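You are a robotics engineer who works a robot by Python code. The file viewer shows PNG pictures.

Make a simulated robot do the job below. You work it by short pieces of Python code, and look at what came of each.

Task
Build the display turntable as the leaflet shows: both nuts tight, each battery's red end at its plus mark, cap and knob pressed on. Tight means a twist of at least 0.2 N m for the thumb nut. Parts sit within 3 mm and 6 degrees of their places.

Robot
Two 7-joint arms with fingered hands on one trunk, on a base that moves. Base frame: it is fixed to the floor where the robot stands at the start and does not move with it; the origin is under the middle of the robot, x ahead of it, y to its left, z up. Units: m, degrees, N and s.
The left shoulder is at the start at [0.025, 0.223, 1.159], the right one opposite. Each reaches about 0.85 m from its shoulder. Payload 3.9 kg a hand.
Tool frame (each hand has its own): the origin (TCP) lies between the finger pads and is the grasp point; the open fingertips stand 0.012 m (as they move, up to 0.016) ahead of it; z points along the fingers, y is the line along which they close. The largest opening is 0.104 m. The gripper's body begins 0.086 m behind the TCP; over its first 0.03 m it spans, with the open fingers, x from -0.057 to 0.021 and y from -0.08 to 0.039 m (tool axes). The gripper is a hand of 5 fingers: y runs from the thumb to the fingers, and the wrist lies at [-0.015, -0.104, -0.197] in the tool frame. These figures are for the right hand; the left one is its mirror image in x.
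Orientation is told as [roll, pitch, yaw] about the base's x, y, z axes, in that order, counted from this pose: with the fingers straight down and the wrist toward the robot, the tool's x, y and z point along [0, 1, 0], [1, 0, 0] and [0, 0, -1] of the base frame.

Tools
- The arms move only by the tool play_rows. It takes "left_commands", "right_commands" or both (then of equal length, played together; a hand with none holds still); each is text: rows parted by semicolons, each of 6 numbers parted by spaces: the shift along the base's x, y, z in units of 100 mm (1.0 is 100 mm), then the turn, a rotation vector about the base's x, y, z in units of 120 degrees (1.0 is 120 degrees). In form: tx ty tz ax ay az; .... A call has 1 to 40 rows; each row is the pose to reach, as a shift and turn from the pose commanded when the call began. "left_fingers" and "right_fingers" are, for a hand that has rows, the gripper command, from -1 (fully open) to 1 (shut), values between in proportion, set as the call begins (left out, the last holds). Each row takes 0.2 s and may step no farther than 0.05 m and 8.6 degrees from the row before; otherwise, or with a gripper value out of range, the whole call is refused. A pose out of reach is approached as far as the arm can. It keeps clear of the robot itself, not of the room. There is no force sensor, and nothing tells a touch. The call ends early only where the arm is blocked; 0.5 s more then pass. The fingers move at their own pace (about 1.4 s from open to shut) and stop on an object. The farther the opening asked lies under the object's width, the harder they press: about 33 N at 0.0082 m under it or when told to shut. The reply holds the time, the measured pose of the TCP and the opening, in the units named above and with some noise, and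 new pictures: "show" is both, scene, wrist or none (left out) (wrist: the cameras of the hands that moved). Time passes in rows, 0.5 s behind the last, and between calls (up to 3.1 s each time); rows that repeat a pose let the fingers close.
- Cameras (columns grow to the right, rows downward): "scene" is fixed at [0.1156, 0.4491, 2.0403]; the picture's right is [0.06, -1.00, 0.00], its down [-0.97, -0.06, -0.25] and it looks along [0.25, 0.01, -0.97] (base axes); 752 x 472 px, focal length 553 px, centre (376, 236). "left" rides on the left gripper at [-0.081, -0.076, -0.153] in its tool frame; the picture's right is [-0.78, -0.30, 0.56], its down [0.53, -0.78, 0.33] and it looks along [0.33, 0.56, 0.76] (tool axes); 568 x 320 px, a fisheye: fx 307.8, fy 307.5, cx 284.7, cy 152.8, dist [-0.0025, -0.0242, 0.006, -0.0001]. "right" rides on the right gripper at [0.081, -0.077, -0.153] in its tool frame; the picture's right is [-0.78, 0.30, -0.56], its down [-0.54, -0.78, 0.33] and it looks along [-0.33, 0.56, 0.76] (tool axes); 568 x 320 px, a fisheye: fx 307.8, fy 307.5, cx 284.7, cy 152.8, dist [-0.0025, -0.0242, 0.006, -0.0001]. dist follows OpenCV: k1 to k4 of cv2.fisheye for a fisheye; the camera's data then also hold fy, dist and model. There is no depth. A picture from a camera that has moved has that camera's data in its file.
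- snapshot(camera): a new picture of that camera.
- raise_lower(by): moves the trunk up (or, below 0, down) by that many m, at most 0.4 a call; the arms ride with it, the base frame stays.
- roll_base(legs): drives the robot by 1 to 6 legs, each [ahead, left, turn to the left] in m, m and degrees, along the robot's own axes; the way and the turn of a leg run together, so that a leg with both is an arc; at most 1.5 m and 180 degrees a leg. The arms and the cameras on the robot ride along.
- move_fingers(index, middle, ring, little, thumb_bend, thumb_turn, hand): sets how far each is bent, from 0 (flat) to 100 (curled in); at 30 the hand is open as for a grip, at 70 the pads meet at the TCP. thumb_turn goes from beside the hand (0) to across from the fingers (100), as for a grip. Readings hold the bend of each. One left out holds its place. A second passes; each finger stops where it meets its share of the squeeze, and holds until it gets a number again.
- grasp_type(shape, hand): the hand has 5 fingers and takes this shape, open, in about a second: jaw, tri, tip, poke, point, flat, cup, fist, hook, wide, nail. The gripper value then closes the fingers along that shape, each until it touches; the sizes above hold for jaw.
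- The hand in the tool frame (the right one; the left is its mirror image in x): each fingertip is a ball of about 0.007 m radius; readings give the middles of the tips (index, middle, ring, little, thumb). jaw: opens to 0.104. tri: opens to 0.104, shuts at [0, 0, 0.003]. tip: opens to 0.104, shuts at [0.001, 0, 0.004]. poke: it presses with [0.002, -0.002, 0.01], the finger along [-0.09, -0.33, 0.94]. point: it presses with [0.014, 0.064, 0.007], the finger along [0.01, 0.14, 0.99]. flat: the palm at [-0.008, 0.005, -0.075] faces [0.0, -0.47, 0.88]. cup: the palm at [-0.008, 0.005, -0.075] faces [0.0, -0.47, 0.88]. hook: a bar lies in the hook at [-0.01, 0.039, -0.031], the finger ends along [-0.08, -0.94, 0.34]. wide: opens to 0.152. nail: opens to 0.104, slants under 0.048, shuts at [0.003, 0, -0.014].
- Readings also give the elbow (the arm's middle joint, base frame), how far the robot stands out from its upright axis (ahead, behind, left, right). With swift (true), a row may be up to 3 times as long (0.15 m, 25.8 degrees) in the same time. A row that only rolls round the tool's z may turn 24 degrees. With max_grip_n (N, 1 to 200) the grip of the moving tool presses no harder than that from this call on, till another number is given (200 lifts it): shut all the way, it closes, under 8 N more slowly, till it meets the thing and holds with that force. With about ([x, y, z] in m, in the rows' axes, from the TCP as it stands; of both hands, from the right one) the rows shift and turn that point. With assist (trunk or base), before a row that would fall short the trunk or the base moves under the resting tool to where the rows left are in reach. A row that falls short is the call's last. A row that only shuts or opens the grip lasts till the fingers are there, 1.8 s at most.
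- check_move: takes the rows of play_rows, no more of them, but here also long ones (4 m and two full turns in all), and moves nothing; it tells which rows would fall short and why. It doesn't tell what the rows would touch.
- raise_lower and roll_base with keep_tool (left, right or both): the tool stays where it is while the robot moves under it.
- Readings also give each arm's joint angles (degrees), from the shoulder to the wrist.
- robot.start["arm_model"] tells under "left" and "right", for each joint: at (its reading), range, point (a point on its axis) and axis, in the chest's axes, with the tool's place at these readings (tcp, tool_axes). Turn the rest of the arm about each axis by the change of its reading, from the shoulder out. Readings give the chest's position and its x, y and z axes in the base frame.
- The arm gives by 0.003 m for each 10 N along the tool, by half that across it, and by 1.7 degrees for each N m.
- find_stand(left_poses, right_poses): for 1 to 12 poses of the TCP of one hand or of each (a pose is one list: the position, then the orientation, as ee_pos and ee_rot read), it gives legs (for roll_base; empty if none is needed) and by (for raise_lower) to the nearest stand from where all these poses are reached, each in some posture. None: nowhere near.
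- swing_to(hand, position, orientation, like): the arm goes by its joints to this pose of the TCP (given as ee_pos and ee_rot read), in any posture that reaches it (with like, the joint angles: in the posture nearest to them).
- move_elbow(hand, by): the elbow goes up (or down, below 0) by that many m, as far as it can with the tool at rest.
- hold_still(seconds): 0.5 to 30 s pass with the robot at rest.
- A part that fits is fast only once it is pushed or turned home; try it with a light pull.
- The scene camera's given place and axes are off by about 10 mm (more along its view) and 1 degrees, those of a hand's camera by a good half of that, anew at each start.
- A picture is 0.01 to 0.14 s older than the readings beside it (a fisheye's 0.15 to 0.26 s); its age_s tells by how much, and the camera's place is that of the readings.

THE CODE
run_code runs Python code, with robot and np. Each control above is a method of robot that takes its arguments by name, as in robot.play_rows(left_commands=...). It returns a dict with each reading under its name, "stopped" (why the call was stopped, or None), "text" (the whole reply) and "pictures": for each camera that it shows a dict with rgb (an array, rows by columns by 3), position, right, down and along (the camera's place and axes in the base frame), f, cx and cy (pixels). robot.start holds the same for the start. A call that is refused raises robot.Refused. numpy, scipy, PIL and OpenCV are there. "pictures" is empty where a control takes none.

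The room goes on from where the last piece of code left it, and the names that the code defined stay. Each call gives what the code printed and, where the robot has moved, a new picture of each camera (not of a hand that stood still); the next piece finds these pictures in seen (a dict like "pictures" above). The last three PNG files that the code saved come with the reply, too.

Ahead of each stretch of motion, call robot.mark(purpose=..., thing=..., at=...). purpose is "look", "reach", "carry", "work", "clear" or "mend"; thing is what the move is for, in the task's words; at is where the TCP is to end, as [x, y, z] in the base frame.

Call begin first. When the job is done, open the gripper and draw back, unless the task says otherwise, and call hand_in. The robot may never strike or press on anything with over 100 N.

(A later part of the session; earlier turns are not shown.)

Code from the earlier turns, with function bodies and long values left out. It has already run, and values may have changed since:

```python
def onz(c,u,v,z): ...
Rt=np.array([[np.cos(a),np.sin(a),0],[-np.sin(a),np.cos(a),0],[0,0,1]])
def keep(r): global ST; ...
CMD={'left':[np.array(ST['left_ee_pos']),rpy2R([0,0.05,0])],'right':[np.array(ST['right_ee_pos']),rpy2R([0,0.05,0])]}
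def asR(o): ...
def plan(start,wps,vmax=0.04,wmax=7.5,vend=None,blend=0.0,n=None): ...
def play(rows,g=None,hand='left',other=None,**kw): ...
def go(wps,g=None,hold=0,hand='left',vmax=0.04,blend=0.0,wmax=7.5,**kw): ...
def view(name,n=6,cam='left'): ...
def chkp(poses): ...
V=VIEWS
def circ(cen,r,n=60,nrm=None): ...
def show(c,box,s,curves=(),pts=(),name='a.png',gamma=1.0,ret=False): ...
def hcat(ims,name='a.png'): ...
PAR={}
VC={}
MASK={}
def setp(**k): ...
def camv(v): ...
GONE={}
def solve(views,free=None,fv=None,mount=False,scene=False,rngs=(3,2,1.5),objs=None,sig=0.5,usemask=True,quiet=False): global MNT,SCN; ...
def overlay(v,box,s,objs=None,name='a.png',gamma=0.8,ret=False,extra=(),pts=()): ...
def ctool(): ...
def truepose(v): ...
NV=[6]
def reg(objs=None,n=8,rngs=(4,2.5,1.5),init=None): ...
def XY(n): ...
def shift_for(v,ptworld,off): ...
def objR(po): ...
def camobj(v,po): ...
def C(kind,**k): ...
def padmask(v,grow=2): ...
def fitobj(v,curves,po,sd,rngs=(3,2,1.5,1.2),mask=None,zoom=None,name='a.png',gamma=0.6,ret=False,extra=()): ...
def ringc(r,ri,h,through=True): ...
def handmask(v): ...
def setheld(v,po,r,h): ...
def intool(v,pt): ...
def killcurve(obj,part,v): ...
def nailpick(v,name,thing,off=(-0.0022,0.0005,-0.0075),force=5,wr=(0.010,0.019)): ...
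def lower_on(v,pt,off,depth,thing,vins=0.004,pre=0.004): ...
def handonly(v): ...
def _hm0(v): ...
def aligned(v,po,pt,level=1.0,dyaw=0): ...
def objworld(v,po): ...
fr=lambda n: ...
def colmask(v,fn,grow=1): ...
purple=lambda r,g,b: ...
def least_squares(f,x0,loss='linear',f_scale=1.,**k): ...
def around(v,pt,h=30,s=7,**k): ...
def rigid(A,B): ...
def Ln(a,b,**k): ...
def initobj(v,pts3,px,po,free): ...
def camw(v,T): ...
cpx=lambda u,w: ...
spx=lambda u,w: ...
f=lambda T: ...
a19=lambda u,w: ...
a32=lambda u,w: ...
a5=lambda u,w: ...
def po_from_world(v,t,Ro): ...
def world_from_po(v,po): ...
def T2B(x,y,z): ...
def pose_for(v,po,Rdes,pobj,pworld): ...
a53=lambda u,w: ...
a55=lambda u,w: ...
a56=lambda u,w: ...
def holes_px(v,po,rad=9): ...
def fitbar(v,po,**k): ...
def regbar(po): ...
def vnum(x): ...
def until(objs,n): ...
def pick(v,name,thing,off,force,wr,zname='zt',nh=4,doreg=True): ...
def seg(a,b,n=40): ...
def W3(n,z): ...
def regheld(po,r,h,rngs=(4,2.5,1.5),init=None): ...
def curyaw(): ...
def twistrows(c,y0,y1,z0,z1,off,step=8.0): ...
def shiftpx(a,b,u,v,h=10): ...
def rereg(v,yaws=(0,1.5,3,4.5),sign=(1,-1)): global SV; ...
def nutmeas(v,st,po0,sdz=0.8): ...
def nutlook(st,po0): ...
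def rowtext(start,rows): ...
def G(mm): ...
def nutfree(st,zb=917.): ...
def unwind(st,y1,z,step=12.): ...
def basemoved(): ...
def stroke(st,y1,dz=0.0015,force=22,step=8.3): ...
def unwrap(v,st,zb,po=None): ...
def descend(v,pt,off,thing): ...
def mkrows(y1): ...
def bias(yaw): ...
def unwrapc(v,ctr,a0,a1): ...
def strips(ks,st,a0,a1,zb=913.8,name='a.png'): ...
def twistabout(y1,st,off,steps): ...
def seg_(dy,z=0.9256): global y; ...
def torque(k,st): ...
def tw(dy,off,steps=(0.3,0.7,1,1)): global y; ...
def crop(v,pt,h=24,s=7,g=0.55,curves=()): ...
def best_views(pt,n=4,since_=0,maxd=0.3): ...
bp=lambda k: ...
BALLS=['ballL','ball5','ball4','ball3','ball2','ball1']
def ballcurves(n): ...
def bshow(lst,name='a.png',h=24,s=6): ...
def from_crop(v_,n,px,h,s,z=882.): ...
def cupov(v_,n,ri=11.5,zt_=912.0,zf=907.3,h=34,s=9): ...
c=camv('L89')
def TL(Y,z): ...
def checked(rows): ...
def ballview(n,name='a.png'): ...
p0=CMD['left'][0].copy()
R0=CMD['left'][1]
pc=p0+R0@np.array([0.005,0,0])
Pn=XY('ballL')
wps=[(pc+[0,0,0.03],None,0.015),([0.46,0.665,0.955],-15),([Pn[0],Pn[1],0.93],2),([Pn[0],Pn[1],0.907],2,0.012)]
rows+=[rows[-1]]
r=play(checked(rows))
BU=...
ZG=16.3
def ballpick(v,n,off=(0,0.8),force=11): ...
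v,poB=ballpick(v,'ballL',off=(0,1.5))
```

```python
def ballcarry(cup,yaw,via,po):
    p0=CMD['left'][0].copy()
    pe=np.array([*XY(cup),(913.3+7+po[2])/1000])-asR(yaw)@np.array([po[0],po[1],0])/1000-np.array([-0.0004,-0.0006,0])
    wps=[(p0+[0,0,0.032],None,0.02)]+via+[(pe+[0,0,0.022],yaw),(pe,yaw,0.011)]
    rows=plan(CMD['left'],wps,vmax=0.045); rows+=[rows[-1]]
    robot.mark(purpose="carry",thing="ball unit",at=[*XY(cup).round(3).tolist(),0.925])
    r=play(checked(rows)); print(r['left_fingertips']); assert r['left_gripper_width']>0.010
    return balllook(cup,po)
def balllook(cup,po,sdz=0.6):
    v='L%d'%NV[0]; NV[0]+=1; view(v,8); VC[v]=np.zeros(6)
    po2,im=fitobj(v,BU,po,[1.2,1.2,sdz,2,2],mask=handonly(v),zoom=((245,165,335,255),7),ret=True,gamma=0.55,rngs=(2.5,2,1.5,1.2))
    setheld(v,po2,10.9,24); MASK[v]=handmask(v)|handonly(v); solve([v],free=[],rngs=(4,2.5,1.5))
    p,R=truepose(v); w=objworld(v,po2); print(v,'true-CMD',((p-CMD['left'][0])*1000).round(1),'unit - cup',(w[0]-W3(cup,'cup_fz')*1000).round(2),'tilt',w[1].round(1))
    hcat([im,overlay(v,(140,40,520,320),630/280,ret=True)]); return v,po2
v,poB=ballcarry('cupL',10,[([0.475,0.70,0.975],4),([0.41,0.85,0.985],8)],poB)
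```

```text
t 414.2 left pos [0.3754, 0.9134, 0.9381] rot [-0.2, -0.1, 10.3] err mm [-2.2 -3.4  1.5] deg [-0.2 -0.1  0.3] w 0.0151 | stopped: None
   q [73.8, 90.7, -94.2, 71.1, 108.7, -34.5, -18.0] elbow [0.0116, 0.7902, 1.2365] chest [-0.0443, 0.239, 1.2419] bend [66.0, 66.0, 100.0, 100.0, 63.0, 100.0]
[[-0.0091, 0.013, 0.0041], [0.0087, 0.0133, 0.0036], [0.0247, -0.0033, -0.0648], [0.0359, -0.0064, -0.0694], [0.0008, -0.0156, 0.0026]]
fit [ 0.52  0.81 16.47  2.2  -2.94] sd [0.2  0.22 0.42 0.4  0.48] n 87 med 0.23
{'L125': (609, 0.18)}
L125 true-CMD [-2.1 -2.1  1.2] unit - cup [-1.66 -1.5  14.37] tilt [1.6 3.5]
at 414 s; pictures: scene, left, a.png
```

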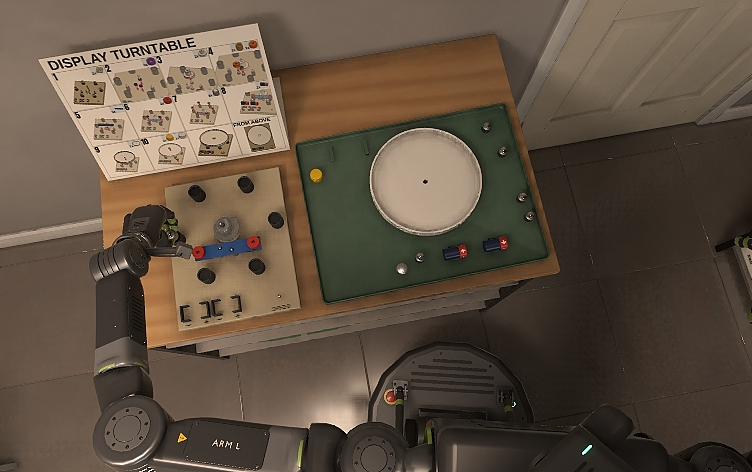

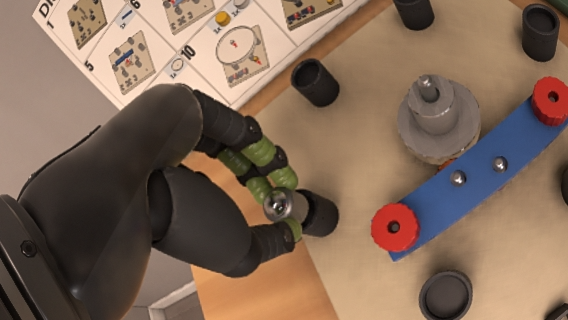

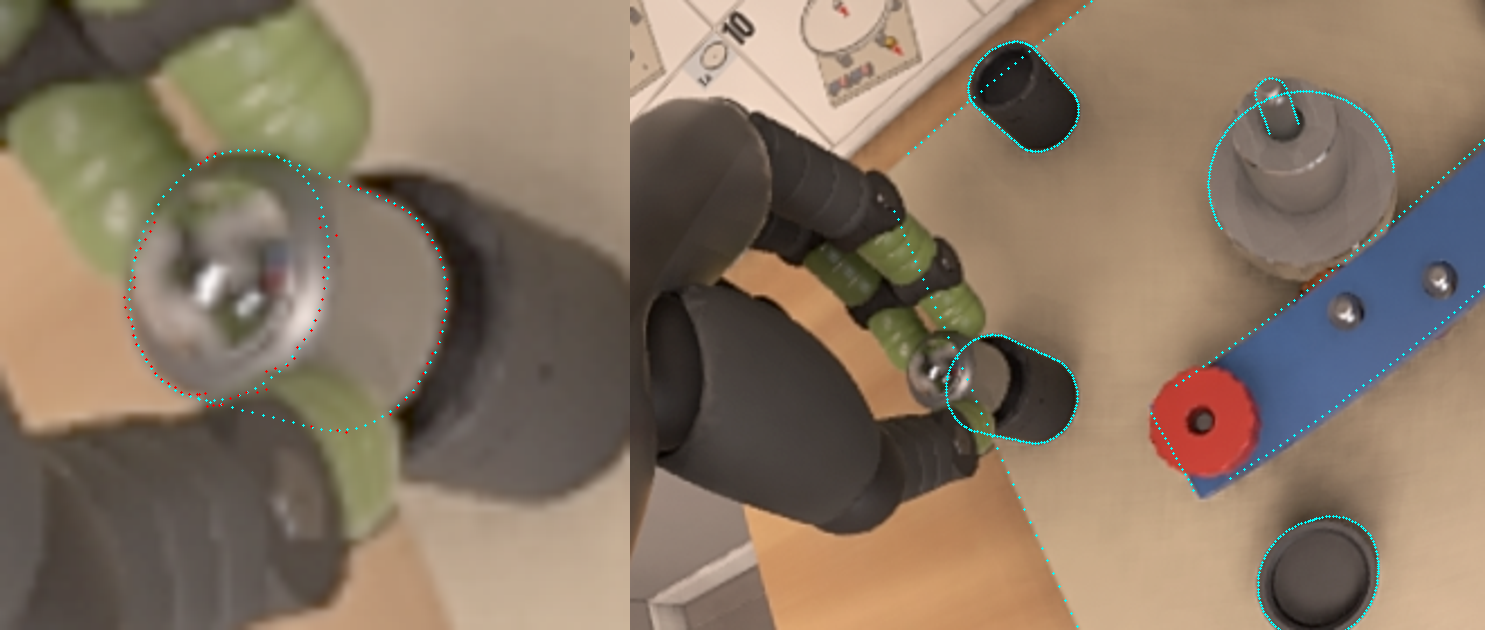

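```python
def balllook(cup,po,sdz=0.5):
    v='L%d'%NV[0]; NV[0]+=1; view(v,8); VC[v]=np.zeros(6)
    po2,im=fitobj(v,BU,[*po[:3],0,0],[1.2,1.2,sdz,.6,.6],mask=handonly(v),zoom=((245,165,335,255),7),ret=True,gamma=0.55,rngs=(2.5,2,1.5,1.2))
    setheld(v,po2,10.9,24); MASK[v]=handmask(v)|handonly(v); solve([v],free=[],rngs=(4,2.5,1.5))
    p,R=truepose(v); w=objworld(v,po2); print(v,'true-CMD',((p-CMD['left'][0])*1000).round(1),'unit - cup',(w[0]-W3(cup,'cup_fz')*1000).round(2),'tilt',w[1].round(1))
    hcat([im,overlay(v,(140,40,520,320),630/280,ret=True)]); return v,po2
def ballset(v,cup,po):
    d=shift_for(v,W3(cup,'cup_fz')+[0,0,0.0012],po[:3]/1000); print('shift',(d*1000).round(1)); d[:2]*=0.9
    p0=CMD['left'][0].copy()
    r=go([(p0+[d[0],d[1],d[2]*0.3],None,0.004),(p0+d,None,0.004)],hold=1); print(r['left_fingertips'])
    v=regheld(po,10.9,24,init=VC[v]); e=intool(v,W3(cup,'cup_fz')); print('cup floor in tool',e.round(2),'unit',po[:3].round(2))
    cs=[(circ(W3(cup,907+17.3),0.0109),(255,255,0)),(circ(W3(cup,'cup_z'),0.0146),(0,255,255))]
    crop(v,W3(cup,915),42,7.5,0.55,cs).save('a.png'); return v,e
v,e=ballset(v,'cupL',poB)
```

```text
shift [  1.7   1.5 -13.2]
t 416.1 left pos [0.3784, 0.9163, 0.9263] rot [-0.2, -0.2, 10.3] err mm [-0.7 -1.8  2.9] deg [-0.2 -0.2  0.3] w 0.0127 | stopped: None
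   q [72.2, 89.1, -95.1, 68.8, 111.9, -32.4, -20.6] elbow [0.0164, 0.7875, 1.2299] chest [-0.0447, 0.2386, 1.242] bend [68.0, 67.0, 100.0, 100.0, 64.0, 100.0]
[[-0.009, 0.0095, 0.0038], [0.0083, 0.0116, 0.005], [0.0252, -0.0042, -0.0662], [0.0359, -0.0064, -0.0694], [0.0017, -0.013, 0.0013]]
{'L126': (522, 0.16)}
L126 VC [ 0.77  1.39  0.96 -0.03 -0.13 -0.  ] true [378.2 917.  924.8] [-0.24 -0.06 10.28] true-CMD [-0.9 -1.1  1.4]
cup floor in tool [-0.07 -0.44 17.81] unit [ 0.52  0.81 16.47]
at 416 s; pictures: scene, left, a.png
```

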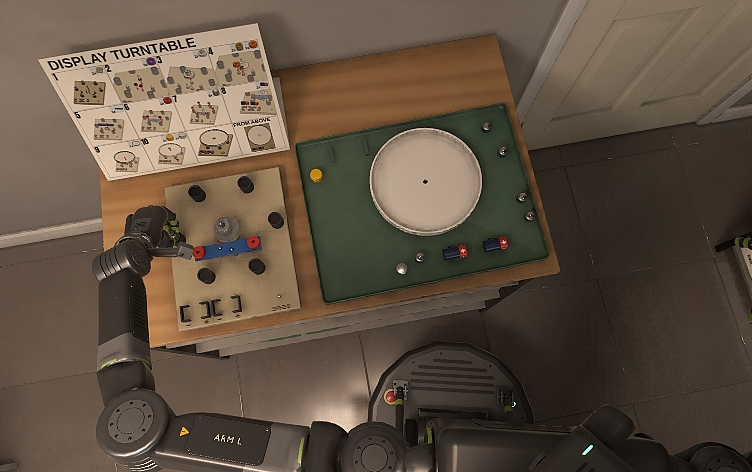

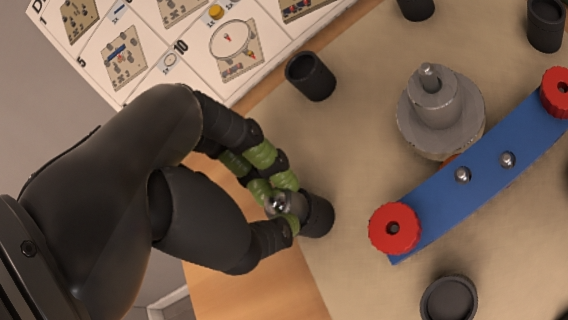

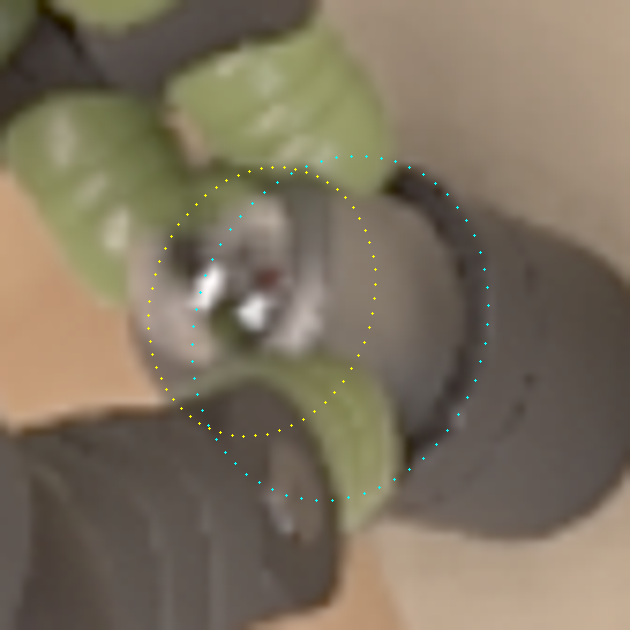

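```python
ims=[]
for po0 in ([0,0,14,0,-10],[0,0,15,5,-8]):
    po2,im=fitobj(v,BU,po0,[2,2,2,8,8],mask=handonly(v),zoom=((245,165,335,255),7),ret=True,gamma=0.55,rngs=(3,2,1.5,1.2)); ims.append(im)
    w=objworld(v,po2); print('unit - cup',(w[0]-W3('cupL','cup_fz')*1000).round(2),'tilt',w[1].round(1))
hcat(ims); hcat([show(V[k_],(245,165,335,255),7,gamma=0.55,ret=True) for k_ in ('L125',v)],'b.png')
```

```text
fit [ -1.06  -0.28  15.58   4.97 -15.49] sd [0.32 0.36 0.69 0.67 0.43] n 67 med 0.22
unit - cup [ 0.33 -0.94  2.23] tilt [ 2.  16.1]
fit [ -0.89  -0.08  16.08   5.31 -15.71] sd [0.32 0.36 0.69 0.67 0.43] n 69 med 0.21
unit - cup [ 0.5  -0.73  1.73] tilt [ 2.3 16.4]
at 416 s; pictures: a.png, b.png
```

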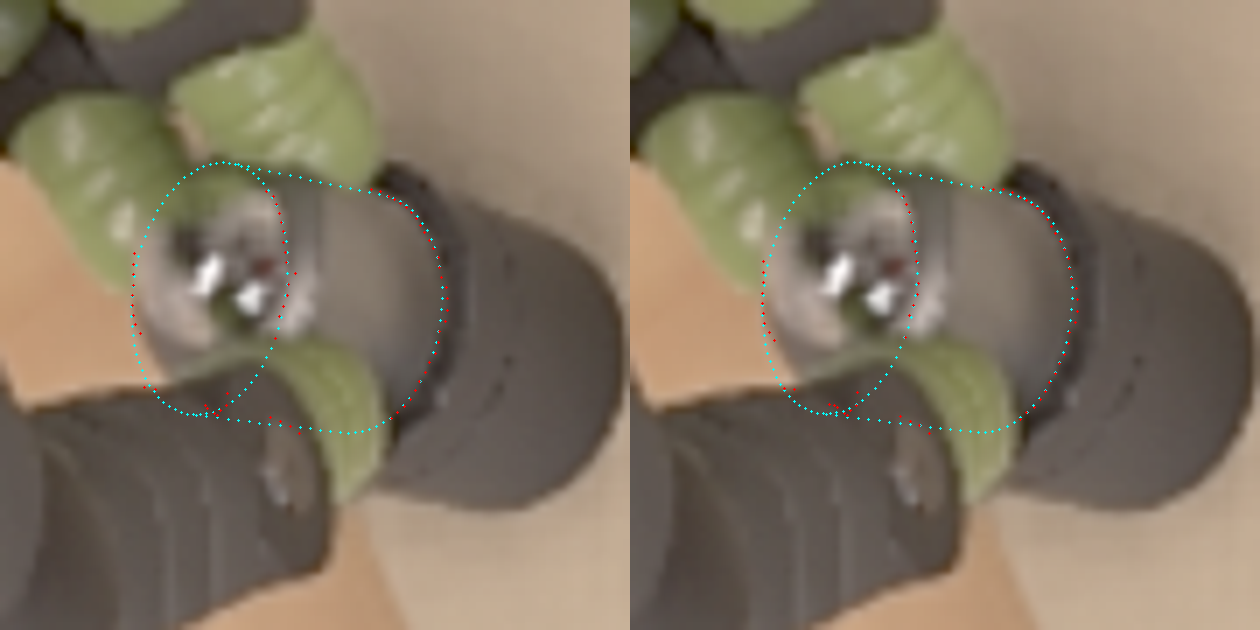

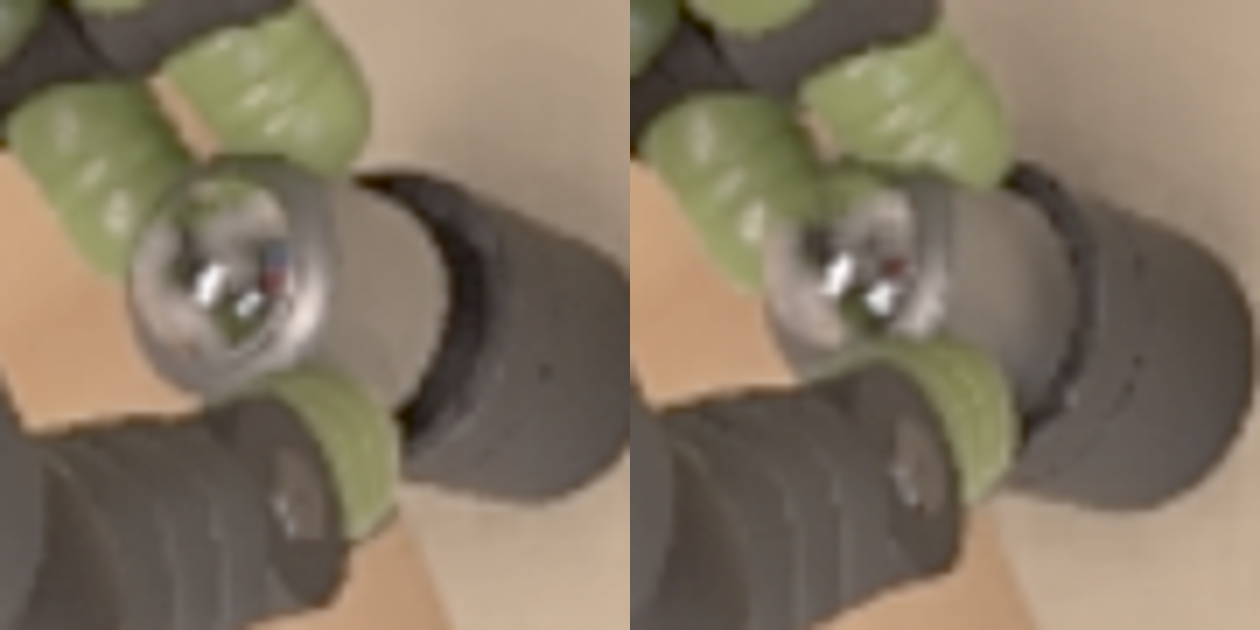

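```python
def seated(v,cup,name='a.png'):
    po0=np.r_[intool(v,W3(cup,'cup_fz')),0,0]
    cur=[C('circle',z=17.3,r=10.9,part='near',w=.8),C('circle',z=17.3,r=10.9,part='far',w=.6),C('sides',r=10.9,z0=7,z1=17.3)]
    po2=fitobj(v,cur,po0,[1,1,1.5,1,1],mask=handonly(v),rngs=(2,1.5,1.2)); w=objworld(v,po2); print('unit - cup',(w[0]-W3(cup,'cup_fz')*1000).round(2),'tilt',w[1].round(1))
    cs=[(circ(W3(cup,907+17.3),0.0109),(255,255,0)),(circ(W3(cup,'cup_z'),0.0146),(0,255,255))]
    im=crop(v,W3(cup,915),42,7.5,0.55,cs)
    if name: im.save(name)
    return im
robot.mark(purpose="clear",thing="ball unit",at=(CMD['left'][0]+[0,0,0.03]).round(3).tolist())
p0=CMD['left'][0].copy()
r=play([(p0+[0,0,0.0008],CMD['left'][1])]*3,g=G(30)); print(r['left_fingertips'])
v=regheld(poB,12,25,init=VC[v]); seated(v,'cupL')
```

```text
t 418.3 left pos [0.3796, 0.918, 0.9263] rot [-0.2, -0.1, 10.3] err mm [ 0.5 -0.1  2.1] deg [-0.2 -0.1  0.3] w 0.0316 | stopped: None
   q [72.3, 89.1, -95.1, 68.7, 111.9, -32.7, -20.7] elbow [0.0164, 0.7875, 1.2299] chest [-0.0443, 0.239, 1.2419] bend [59.0, 58.0, 95.0, 96.0, 57.0, 100.0]
[[-0.0087, 0.0206, 0.0038], [0.0085, 0.0222, 0.0041], [0.0252, -0.0071, -0.0553], [0.0359, -0.0076, -0.0614], [0.0, -0.0232, 0.0031]]
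{'L127': (516, 0.18)}
L127 VC [ 1.04  0.04 -1.15 -0.04 -0.    0.03] true [378.8 916.8 923.8] [-0.21  0.08 10.25] true-CMD [-0.3 -1.3 -0.4]
fit [-0.5  -0.89 17.14  1.66 -1.82] sd [0.39 0.39 0.56 0.56 0.55] n 86 med 0.21
unit - cup [ 0.2  -0.68 -0.33] tilt [1.3 2.3]
at 418 s; pictures: scene, left, a.png
```

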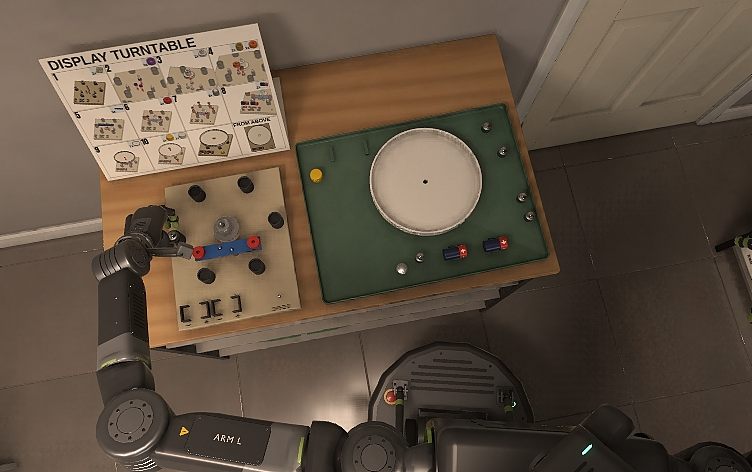

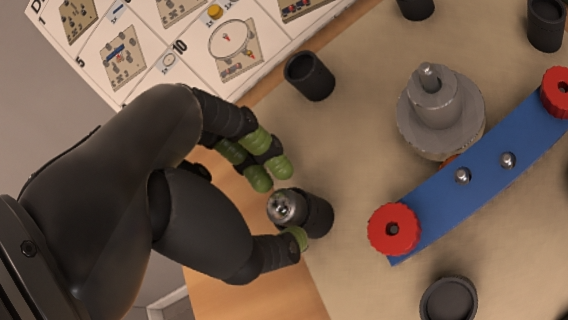

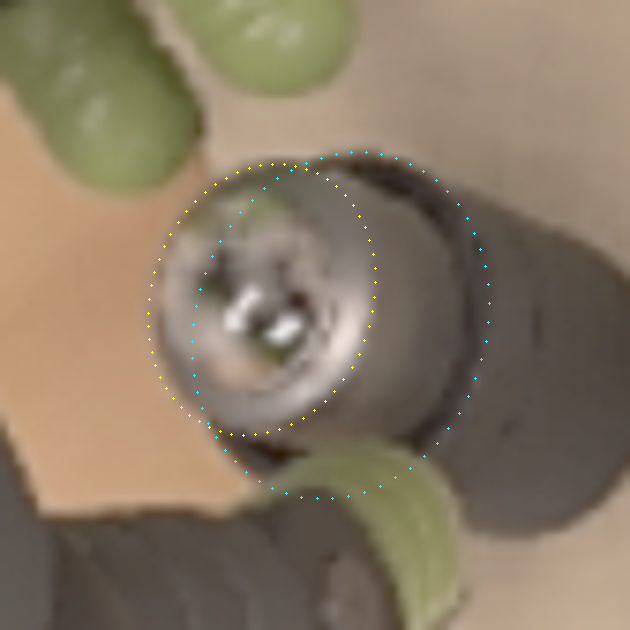

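```python
def ballreach(n,yaw,via,**kw):
    p0=CMD['left'][0].copy(); Pn=XY(n)
    wps=[(p0+[0,0,0.028],None,0.016)]+via+[([Pn[0],Pn[1],0.93],yaw),([Pn[0],Pn[1],0.907],yaw,0.012)]
    rows=plan(CMD['left'],wps,vmax=0.045); rows+=[rows[-1]]
    robot.mark(purpose="reach",thing="ball unit",at=[round(Pn[0],3),round(Pn[1],3),0.88])
    r=play(checked(rows) if not kw else rows,**kw)
    return ballview(n)
v=ballreach('ball5',-15,[([0.372,0.86,0.98],5),([0.37,0.72,0.98],-2)])
```

```text
t 422.8 left pos [0.3692, 0.3893, 0.9067] rot [0.2, -0.1, -15.0] err mm [-1.1 -1.  -0.3] deg [ 0.2 -0.1  0. ] w 0.0316 | stopped: None
   q [66.4, 54.7, -92.6, 128.7, 29.9, -66.2, 71.1] elbow [0.187, 0.7175, 1.1575] chest [-0.043, 0.2379, 1.2402] bend [59.0, 58.0, 95.0, 96.0, 57.0, 100.0]
{'L128': (253, 0.16)}
L128 VC [ 0.15 -1.34  0.01 -0.06  0.06 -0.14] true [369.3 388.8 905.9] [ -0.03   0.18 -15.32] true-CMD [-1.  -1.5 -1.1]
ball5 in tool [ 1.71  0.75 41.96]
at 423 s; pictures: scene, left, a.png
```

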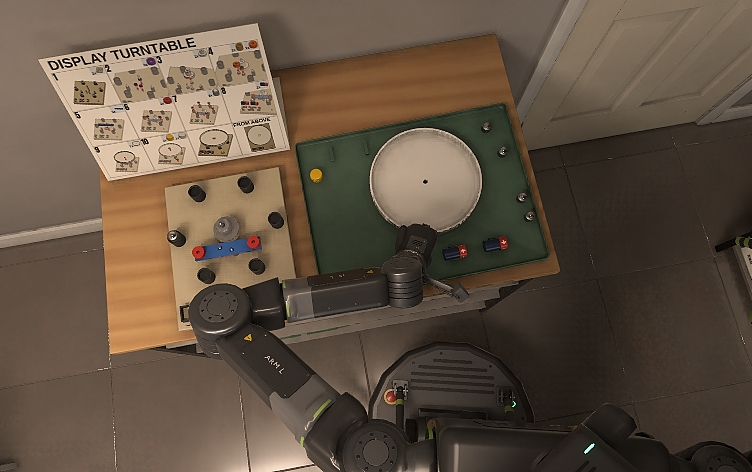

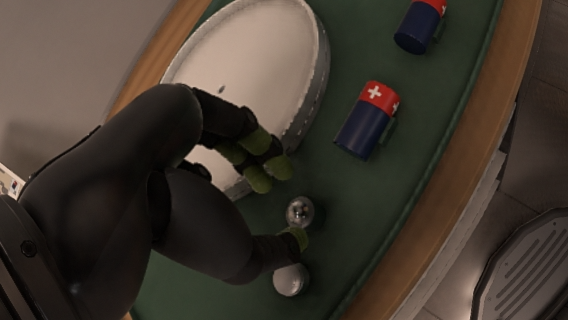

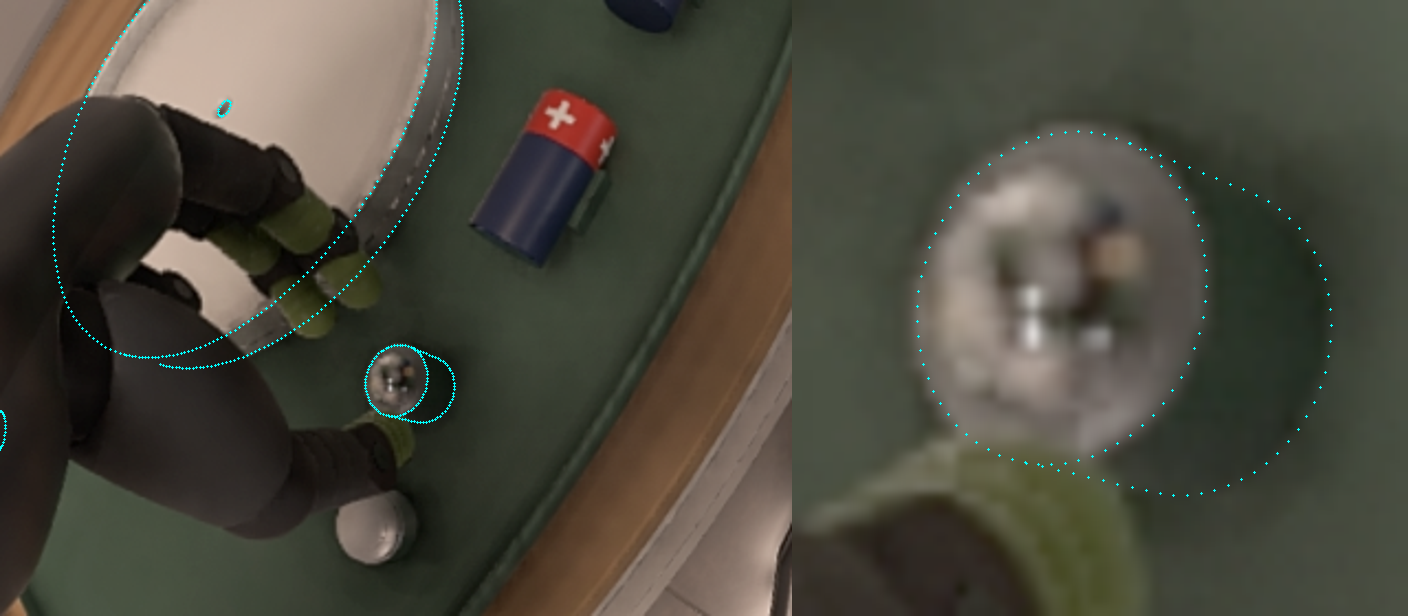

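```python
v,poB=ballpick(v,'ball5')
import shutil; shutil.copy('a.png','b.png')
def blend(po):
    ft=np.array(ST['left_fingertips'])*1000; fx=(ft[0,0]+ft[1,0])/2; hy=(ft[1,0]-ft[0,0])/2; fy=(ft[0,1]+ft[1,1])/2; ty=-ft[4,1]
    cs=np.linspace(-3,3,61); c=cs[np.argmin(np.abs(np.hypot(hy,fy-cs)-(ty+cs-1)))]
    # slide along the line of sight toward the centre that the fingertips give
    ray_=(po[:3]-np.array([-81,-76,-153.])); ray_/=np.linalg.norm(ray_)
    t=0.6*((np.array([fx,c])-po[:2])@ray_[:2])/(ray_[:2]@ray_[:2]); t=np.clip(t,-1.2,1.2)
    q=np.r_[po[:3]+t*ray_,0,0]; print('finger centre',round(fx,1),round(c,1),'-> po',q.round(2)); return q
poB=blend(poB)
v,poB=ballcarry('cupFL',-30,[([0.345,0.52,0.955],-20),([0.305,0.78,0.962],-28)],poB)
poB=blend(poB)
```

```text
shift [ 0.0003  0.0017 -0.0257]
t 424.3 left pos [0.3708, 0.3904, 0.8825] rot [0.2, -0.1, -15.0] err mm [ 0.2 -1.3  1.2] deg [ 0.2 -0.1  0. ] w 0.0316 | stopped: None
   q [63.8, 53.7, -94.4, 126.0, 25.8, -63.7, 72.4] elbow [0.1836, 0.7137, 1.1468] chest [-0.0434, 0.238, 1.2428] bend [59.0, 58.0, 95.0, 96.0, 57.0, 100.0]
{'L129': (209, 0.16)}
L129 VC [-0.2  -0.2  -0.46  0.    0.09 -0.17] true [370.  389.9 881.1] [  0.01   0.17 -15.35] true-CMD [-0.5 -1.8 -0.3]
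in tool [ 0.42  0.19 17.16]
t 426.1 left pos [0.3707, 0.3909, 0.8825] rot [0.2, -0.1, -15.0] err mm [ 0.1 -0.8  1.2] deg [ 0.2 -0.1  0. ] w 0.0148 | stopped: None
   q [63.7, 53.7, -94.4, 126.0, 25.8, -63.7, 72.4] elbow [0.1836, 0.7137, 1.1468] chest [-0.0434, 0.238, 1.2428] bend [65.0, 66.0, 99.0, 100.0, 63.0, 100.0]
[[-0.0085, 0.0132, 0.0034], [0.009, 0.0135, 0.0044], [0.025, -0.0071, -0.0602], [0.036, -0.0075, -0.0667], [-0.0008, -0.0172, 0.0024]]
fit [-0.09  0.28 16.54 -1.21  1.63] sd [0.4  0.46 0.54 0.97 0.68] n 56 med 0.27
finger centre 0.2 -0.1 -> po [-0.09  0.27 16.53  0.    0.  ]
t 430.4 left pos [0.3008, 0.8412, 0.9376] rot [0.3, 0.1, -29.9] err mm [ 0.6 -0.7  0.8] deg [ 0.3 -0.1  0.1] w 0.0162 | stopped: None
   q [76.8, 99.5, -99.1, 80.4, 133.8, -49.2, -70.7] elbow [-0.039, 0.7872, 1.2486] chest [-0.043, 0.239, 1.2393] bend [66.0, 67.0, 100.0, 100.0, 62.0, 100.0]
[[-0.0092, 0.013, 0.0026], [0.0087, 0.0119, 0.0027], [0.0262, -0.005, -0.0651], [0.0364, -0.0052, -0.0706], [-0.0005, -0.0164, 0.002]]
fit [-0.66  0.18 16.8   1.24 -0.9 ] sd [0.19 0.22 0.41 0.4  0.38] n 76 med 0.33
{'L131': (471, 0.2)}
L131 true-CMD [-0.1  0.5  0.1] unit - cup [-0.09  0.7  13.14] tilt [ 1.6 -0.1]
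finger centre -0.2 0.0 -> po [-0.58  0.25 16.96  0.    0.  ]
at 430 s; pictures: scene, left, b.png, a.png
```

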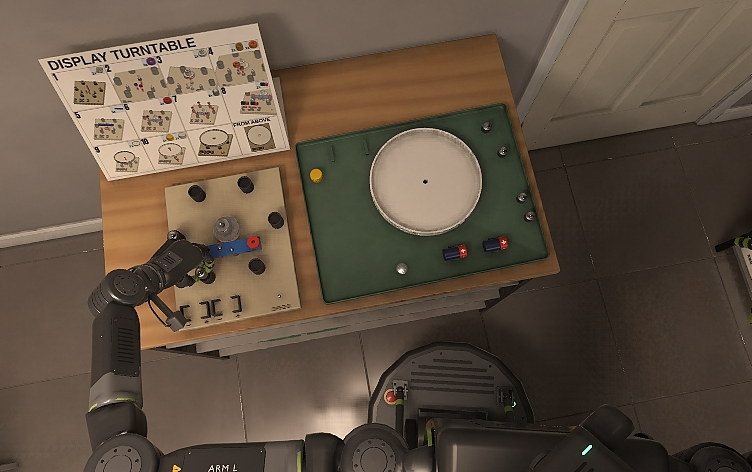

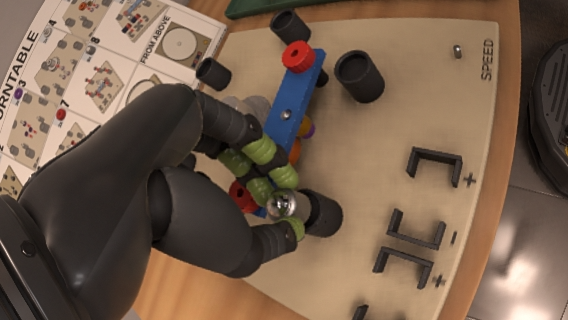

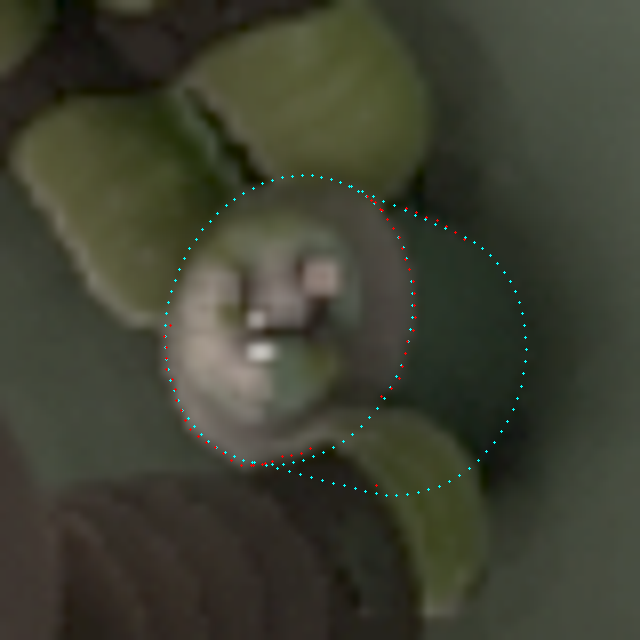

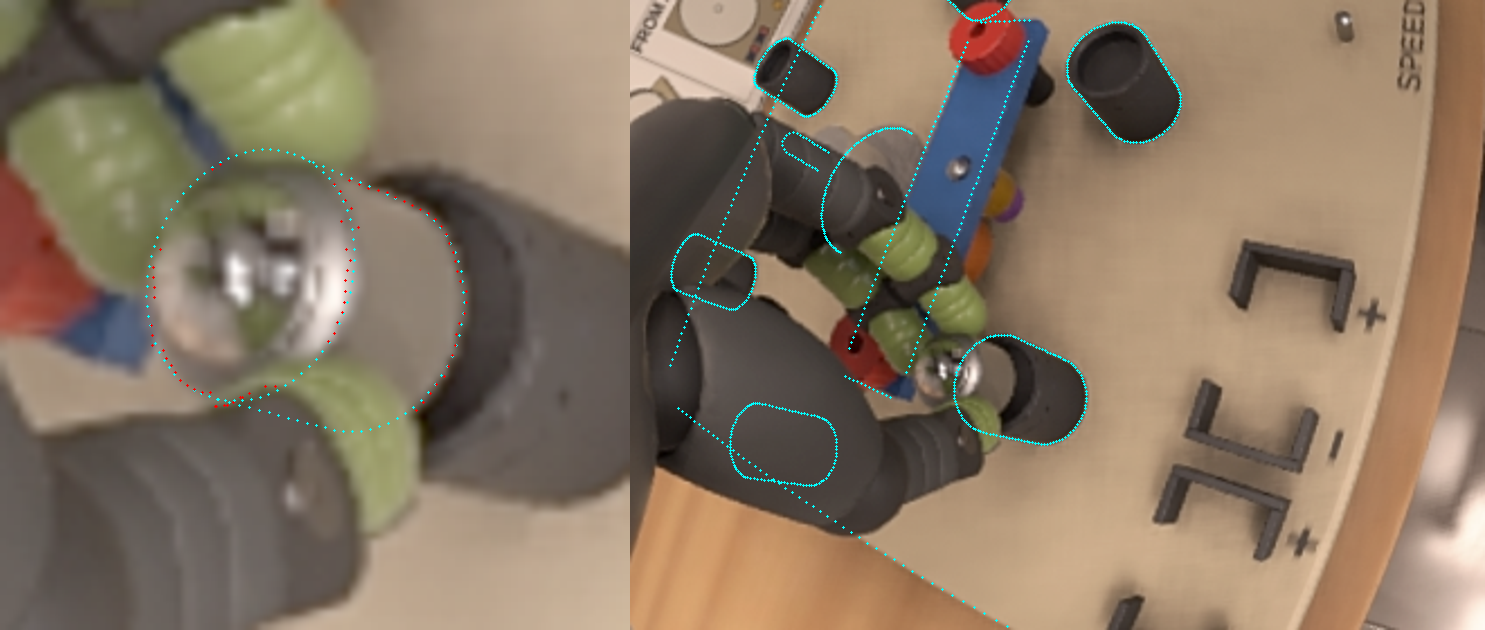

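```python
def ballset(v,cup,po):
    d=shift_for(v,W3(cup,'cup_fz')+[0,0,0.0015],po[:3]/1000); print('shift',(d*1000).round(1)); d[:2]*=0.9
    p0=CMD['left'][0].copy()
    r=go([(p0+[d[0],d[1],d[2]*0.3],None,0.004),(p0+d,None,0.004)],hold=1); print(r['left_fingertips'])
    v=regheld(po,10.9,24,init=VC[v]); e=intool(v,W3(cup,'cup_fz')); print('cup floor in tool',e.round(2),'unit',po[:3].round(2))
    po2,im=fitobj(v,[BU[0],BU[1],C('sides',r=10.9,z0=6,z1=17.3)],[*po[:3],0,0],[1,1,.5,1,1],mask=handonly(v),zoom=((245,165,335,255),7),ret=True,gamma=0.55,rngs=(2,1.5,1.2))
    ok=np.hypot(*(e[:2]-po[:2]))<1.7 and e[2]-po[2]<3.2 and np.linalg.norm(po2[:3]-po[:3])<2.2 and r['left_gripper_width']>0.011
    if not ok:
        im.save('a.png'); raise RuntimeError('check')
    robot.mark(purpose="clear",thing="ball unit",at=(CMD['left'][0]+[0,0,0.03]).round(3).tolist())
    r=play([tuple(CMD['left'])]*2,g=G(30))
    v=regheld(po,12,25,init=VC[v]); hcat([im,seated(v,cup,None)]); return v
v=ballset(v,'cupFL',poB)
```

```text
shift [ -0.   -0.7 -11.5]
t 431.7 left pos [0.3003, 0.8404, 0.9273] rot [0.3, 0.1, -29.9] err mm [ 0.1 -0.8  2. ] deg [ 0.3 -0.1  0.1] w 0.0158 | stopped: None
   q [76.3, 98.8, -100.6, 80.0, 135.3, -47.6, -72.3] elbow [-0.0338, 0.7875, 1.2437] chest [-0.0429, 0.2392, 1.2393] bend [67.0, 68.0, 100.0, 100.0, 63.0, 100.0]
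[[-0.0093, 0.012, 0.0034], [0.0091, 0.0108, 0.0023], [0.0264, -0.004, -0.0662], [0.0364, -0.0052, -0.0706], [0.0, -0.0148, 0.0026]]
{'L132': (458, 0.2)}
L132 VC [ 0.27  0.88  0.79 -0.01  0.03 -0.01] true [300.4 841.1 926.9] [  0.18   0.23 -29.85] true-CMD [ 0.2 -0.1  1.6]
cup floor in tool [-0.32 -0.24 19.9 ] unit [-0.58  0.25 16.96]
fit [-0.83  1.45 17.29  1.88 -1.82] sd [0.36 0.36 0.45 0.81 0.69] n 45 med 0.41
t 433.2 left pos [0.3013, 0.8402, 0.9276] rot [0.3, 0.1, -29.9] err mm [ 1.1 -1.   2.3] deg [ 0.3 -0.1  0.1] w 0.0272 | stopped: None
   q [76.3, 98.8, -100.7, 80.1, 135.4, -47.5, -72.2] elbow [-0.0338, 0.7875, 1.2437] chest [-0.0431, 0.239, 1.2393] bend [58.0, 59.0, 95.0, 96.0, 60.0, 100.0]
{'L133': (434, 0.17)}
L133 VC [ 0.01 -0.01  0.72 -0.02 -0.    0.02] true [300.4 840.4 926. ] [  0.12   0.19 -29.86] true-CMD [ 0.2 -0.8  0.7]
fit [-0.42 -0.48 19.13  0.92 -1.62] sd [0.42 0.4  0.62 0.62 0.59] n 83 med 0.45
unit - cup [-0.28 -0.74 -0.1 ] tilt [1.7 0.8]
at 433 s; pictures: scene, left, a.png
```

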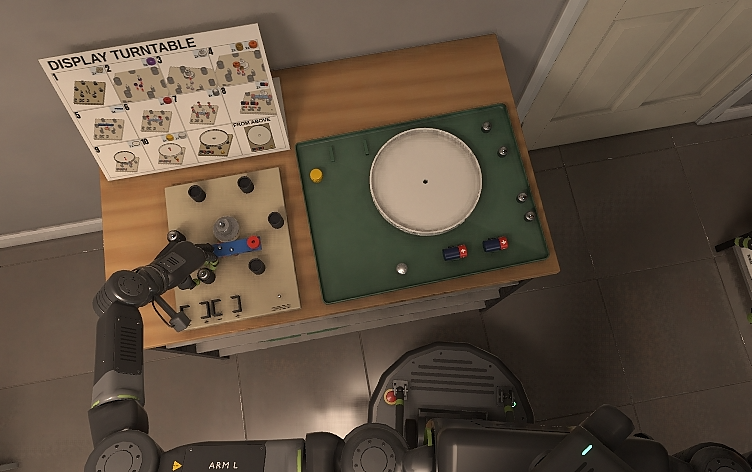

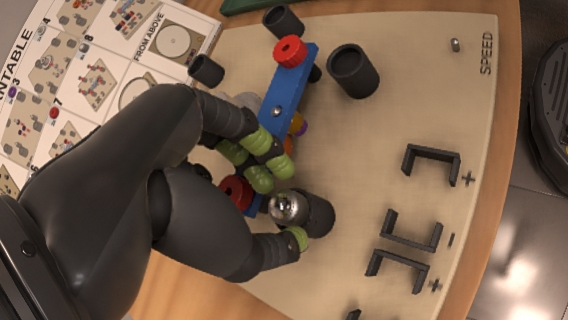

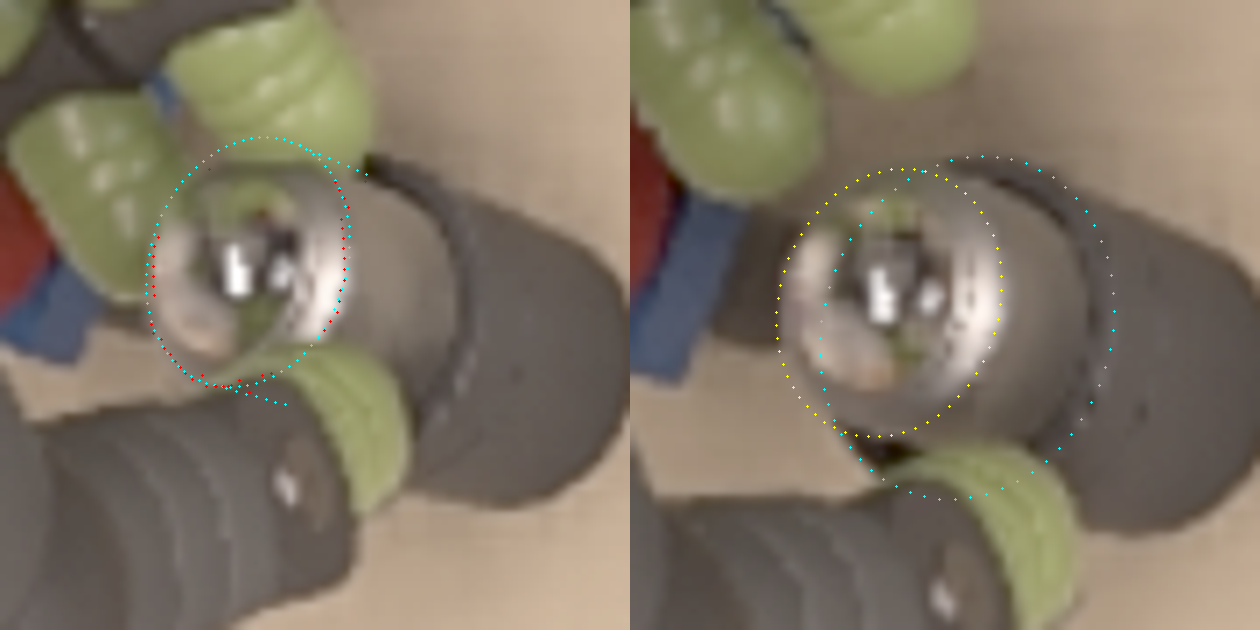

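```python
v=ballreach('ball4',23,[([0.32,0.74,0.965],-25),([0.43,0.35,0.96],5)])
```

```text
t 439.0 left pos [0.4768, 0.1495, 0.9086] rot [-0.1, 0.0, 23.1] err mm [-0.5 -2.6  1.6] deg [-0.1 -0.   0.1] w 0.0276 | stopped: None
   q [70.6, -3.9, -89.7, 75.5, 34.4, -94.9, 102.5] elbow [0.3032, 0.4152, 1.1271] chest [-0.0436, 0.2351, 1.2413] bend [58.0, 59.0, 95.0, 96.0, 60.0, 100.0]
{'L134': (253, 0.44)}
L134 VC [ 0.05 -2.83 -0.31 -0.1  -0.04 -0.09] true [477.1 147.5 907.4] [-0.21  0.18 22.98] true-CMD [-0.2 -4.6  0.4]
ball4 in tool [ 4.26  2.12 43.47]
at 439 s; pictures: scene, left, a.png
```

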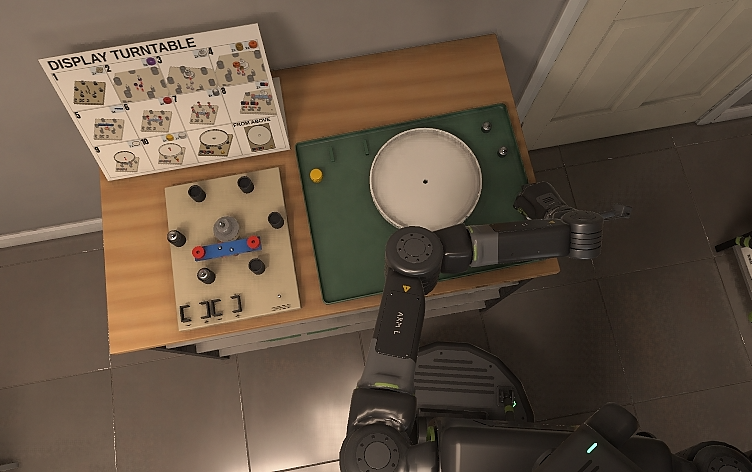

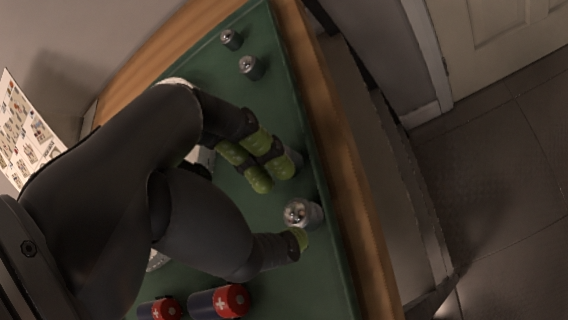

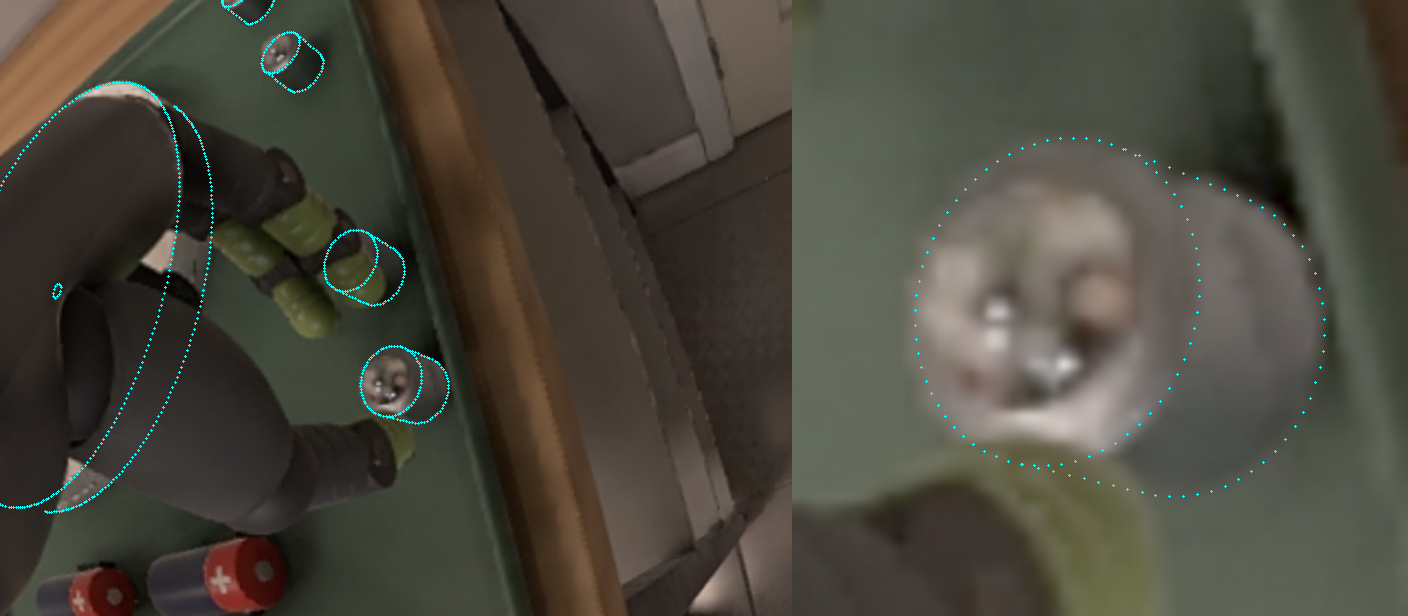

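```python
sd=solve(['L88','L89',v],free=lambda n:n[:5] in('ball1','ball2','ball3','ball4'),rngs=(3,2,1.5),objs=['ball1','ball2','ball3','ball4','platter','nutR'])
print({k:round(PAR[k],1) for k in sd},VC[v].round(1),intool(v,W3('ball4','zt')))
v,poB=ballpick(v,'ball4',off=(-0.4,0.8)); poB=blend(poB)
```

```text
{'L88': (433, 0.2), 'L89': (447, 0.21), 'L134': (253, 0.22)}
{'ball1_x': np.float64(686.4), 'ball1_y': np.float64(248.2), 'ball2_x': np.float64(627.7), 'ball2_y': np.float64(211.0), 'ball3_x': np.float64(520.0), 'ball3_y': np.float64(168.7), 'ball4_x': np.float64(477.3), 'ball4_y': np.float64(152.2)} [-0.1 -3.  -0.3 -0.1 -0.  -0.1] [ 4.4225  2.303  43.4383]
shift [-0.0005  0.0049 -0.0272]
t 440.5 left pos [0.4772, 0.1545, 0.8792] rot [0.0, 0.0, 23.1] err mm [ 0.3 -1.8 -0.6] deg [0.  0.  0.1] w 0.0276 | stopped: None
   q [67.8, -3.6, -91.2, 73.6, 32.1, -92.1, 102.9] elbow [0.2942, 0.4193, 1.1178] chest [-0.0436, 0.235, 1.2413] bend [58.0, 58.0, 95.0, 96.0, 60.0, 100.0]
{'L135': (310, 0.2)}
L135 VC [-0.51 -1.81 -1.41 -0.14  0.01 -0.05] true [476.7 153.4 878.1] [-0.21  0.16 23.  ] true-CMD [-0.1 -2.9 -1.7]
in tool [-1.28  0.09 14.24]
Traceback (most recent call last):
  File "code174", line 3, in <module>
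    v,poB=ballpick(v,'ball4',off=(-0.4,0.8)); poB=blend(poB)
          ~~~~~~~~^^^^^^^^^^^^^^^^^^^^^^^^^^
  File "code165", line 9, in ballpick
    around(v,pt,40,8).save('a.png'); raise RuntimeError('off')
                                     ^^^^^^^^^^^^^^^^^^^^^^^^^
RuntimeError: off
at 441 s; pictures: scene, left, a.png
```

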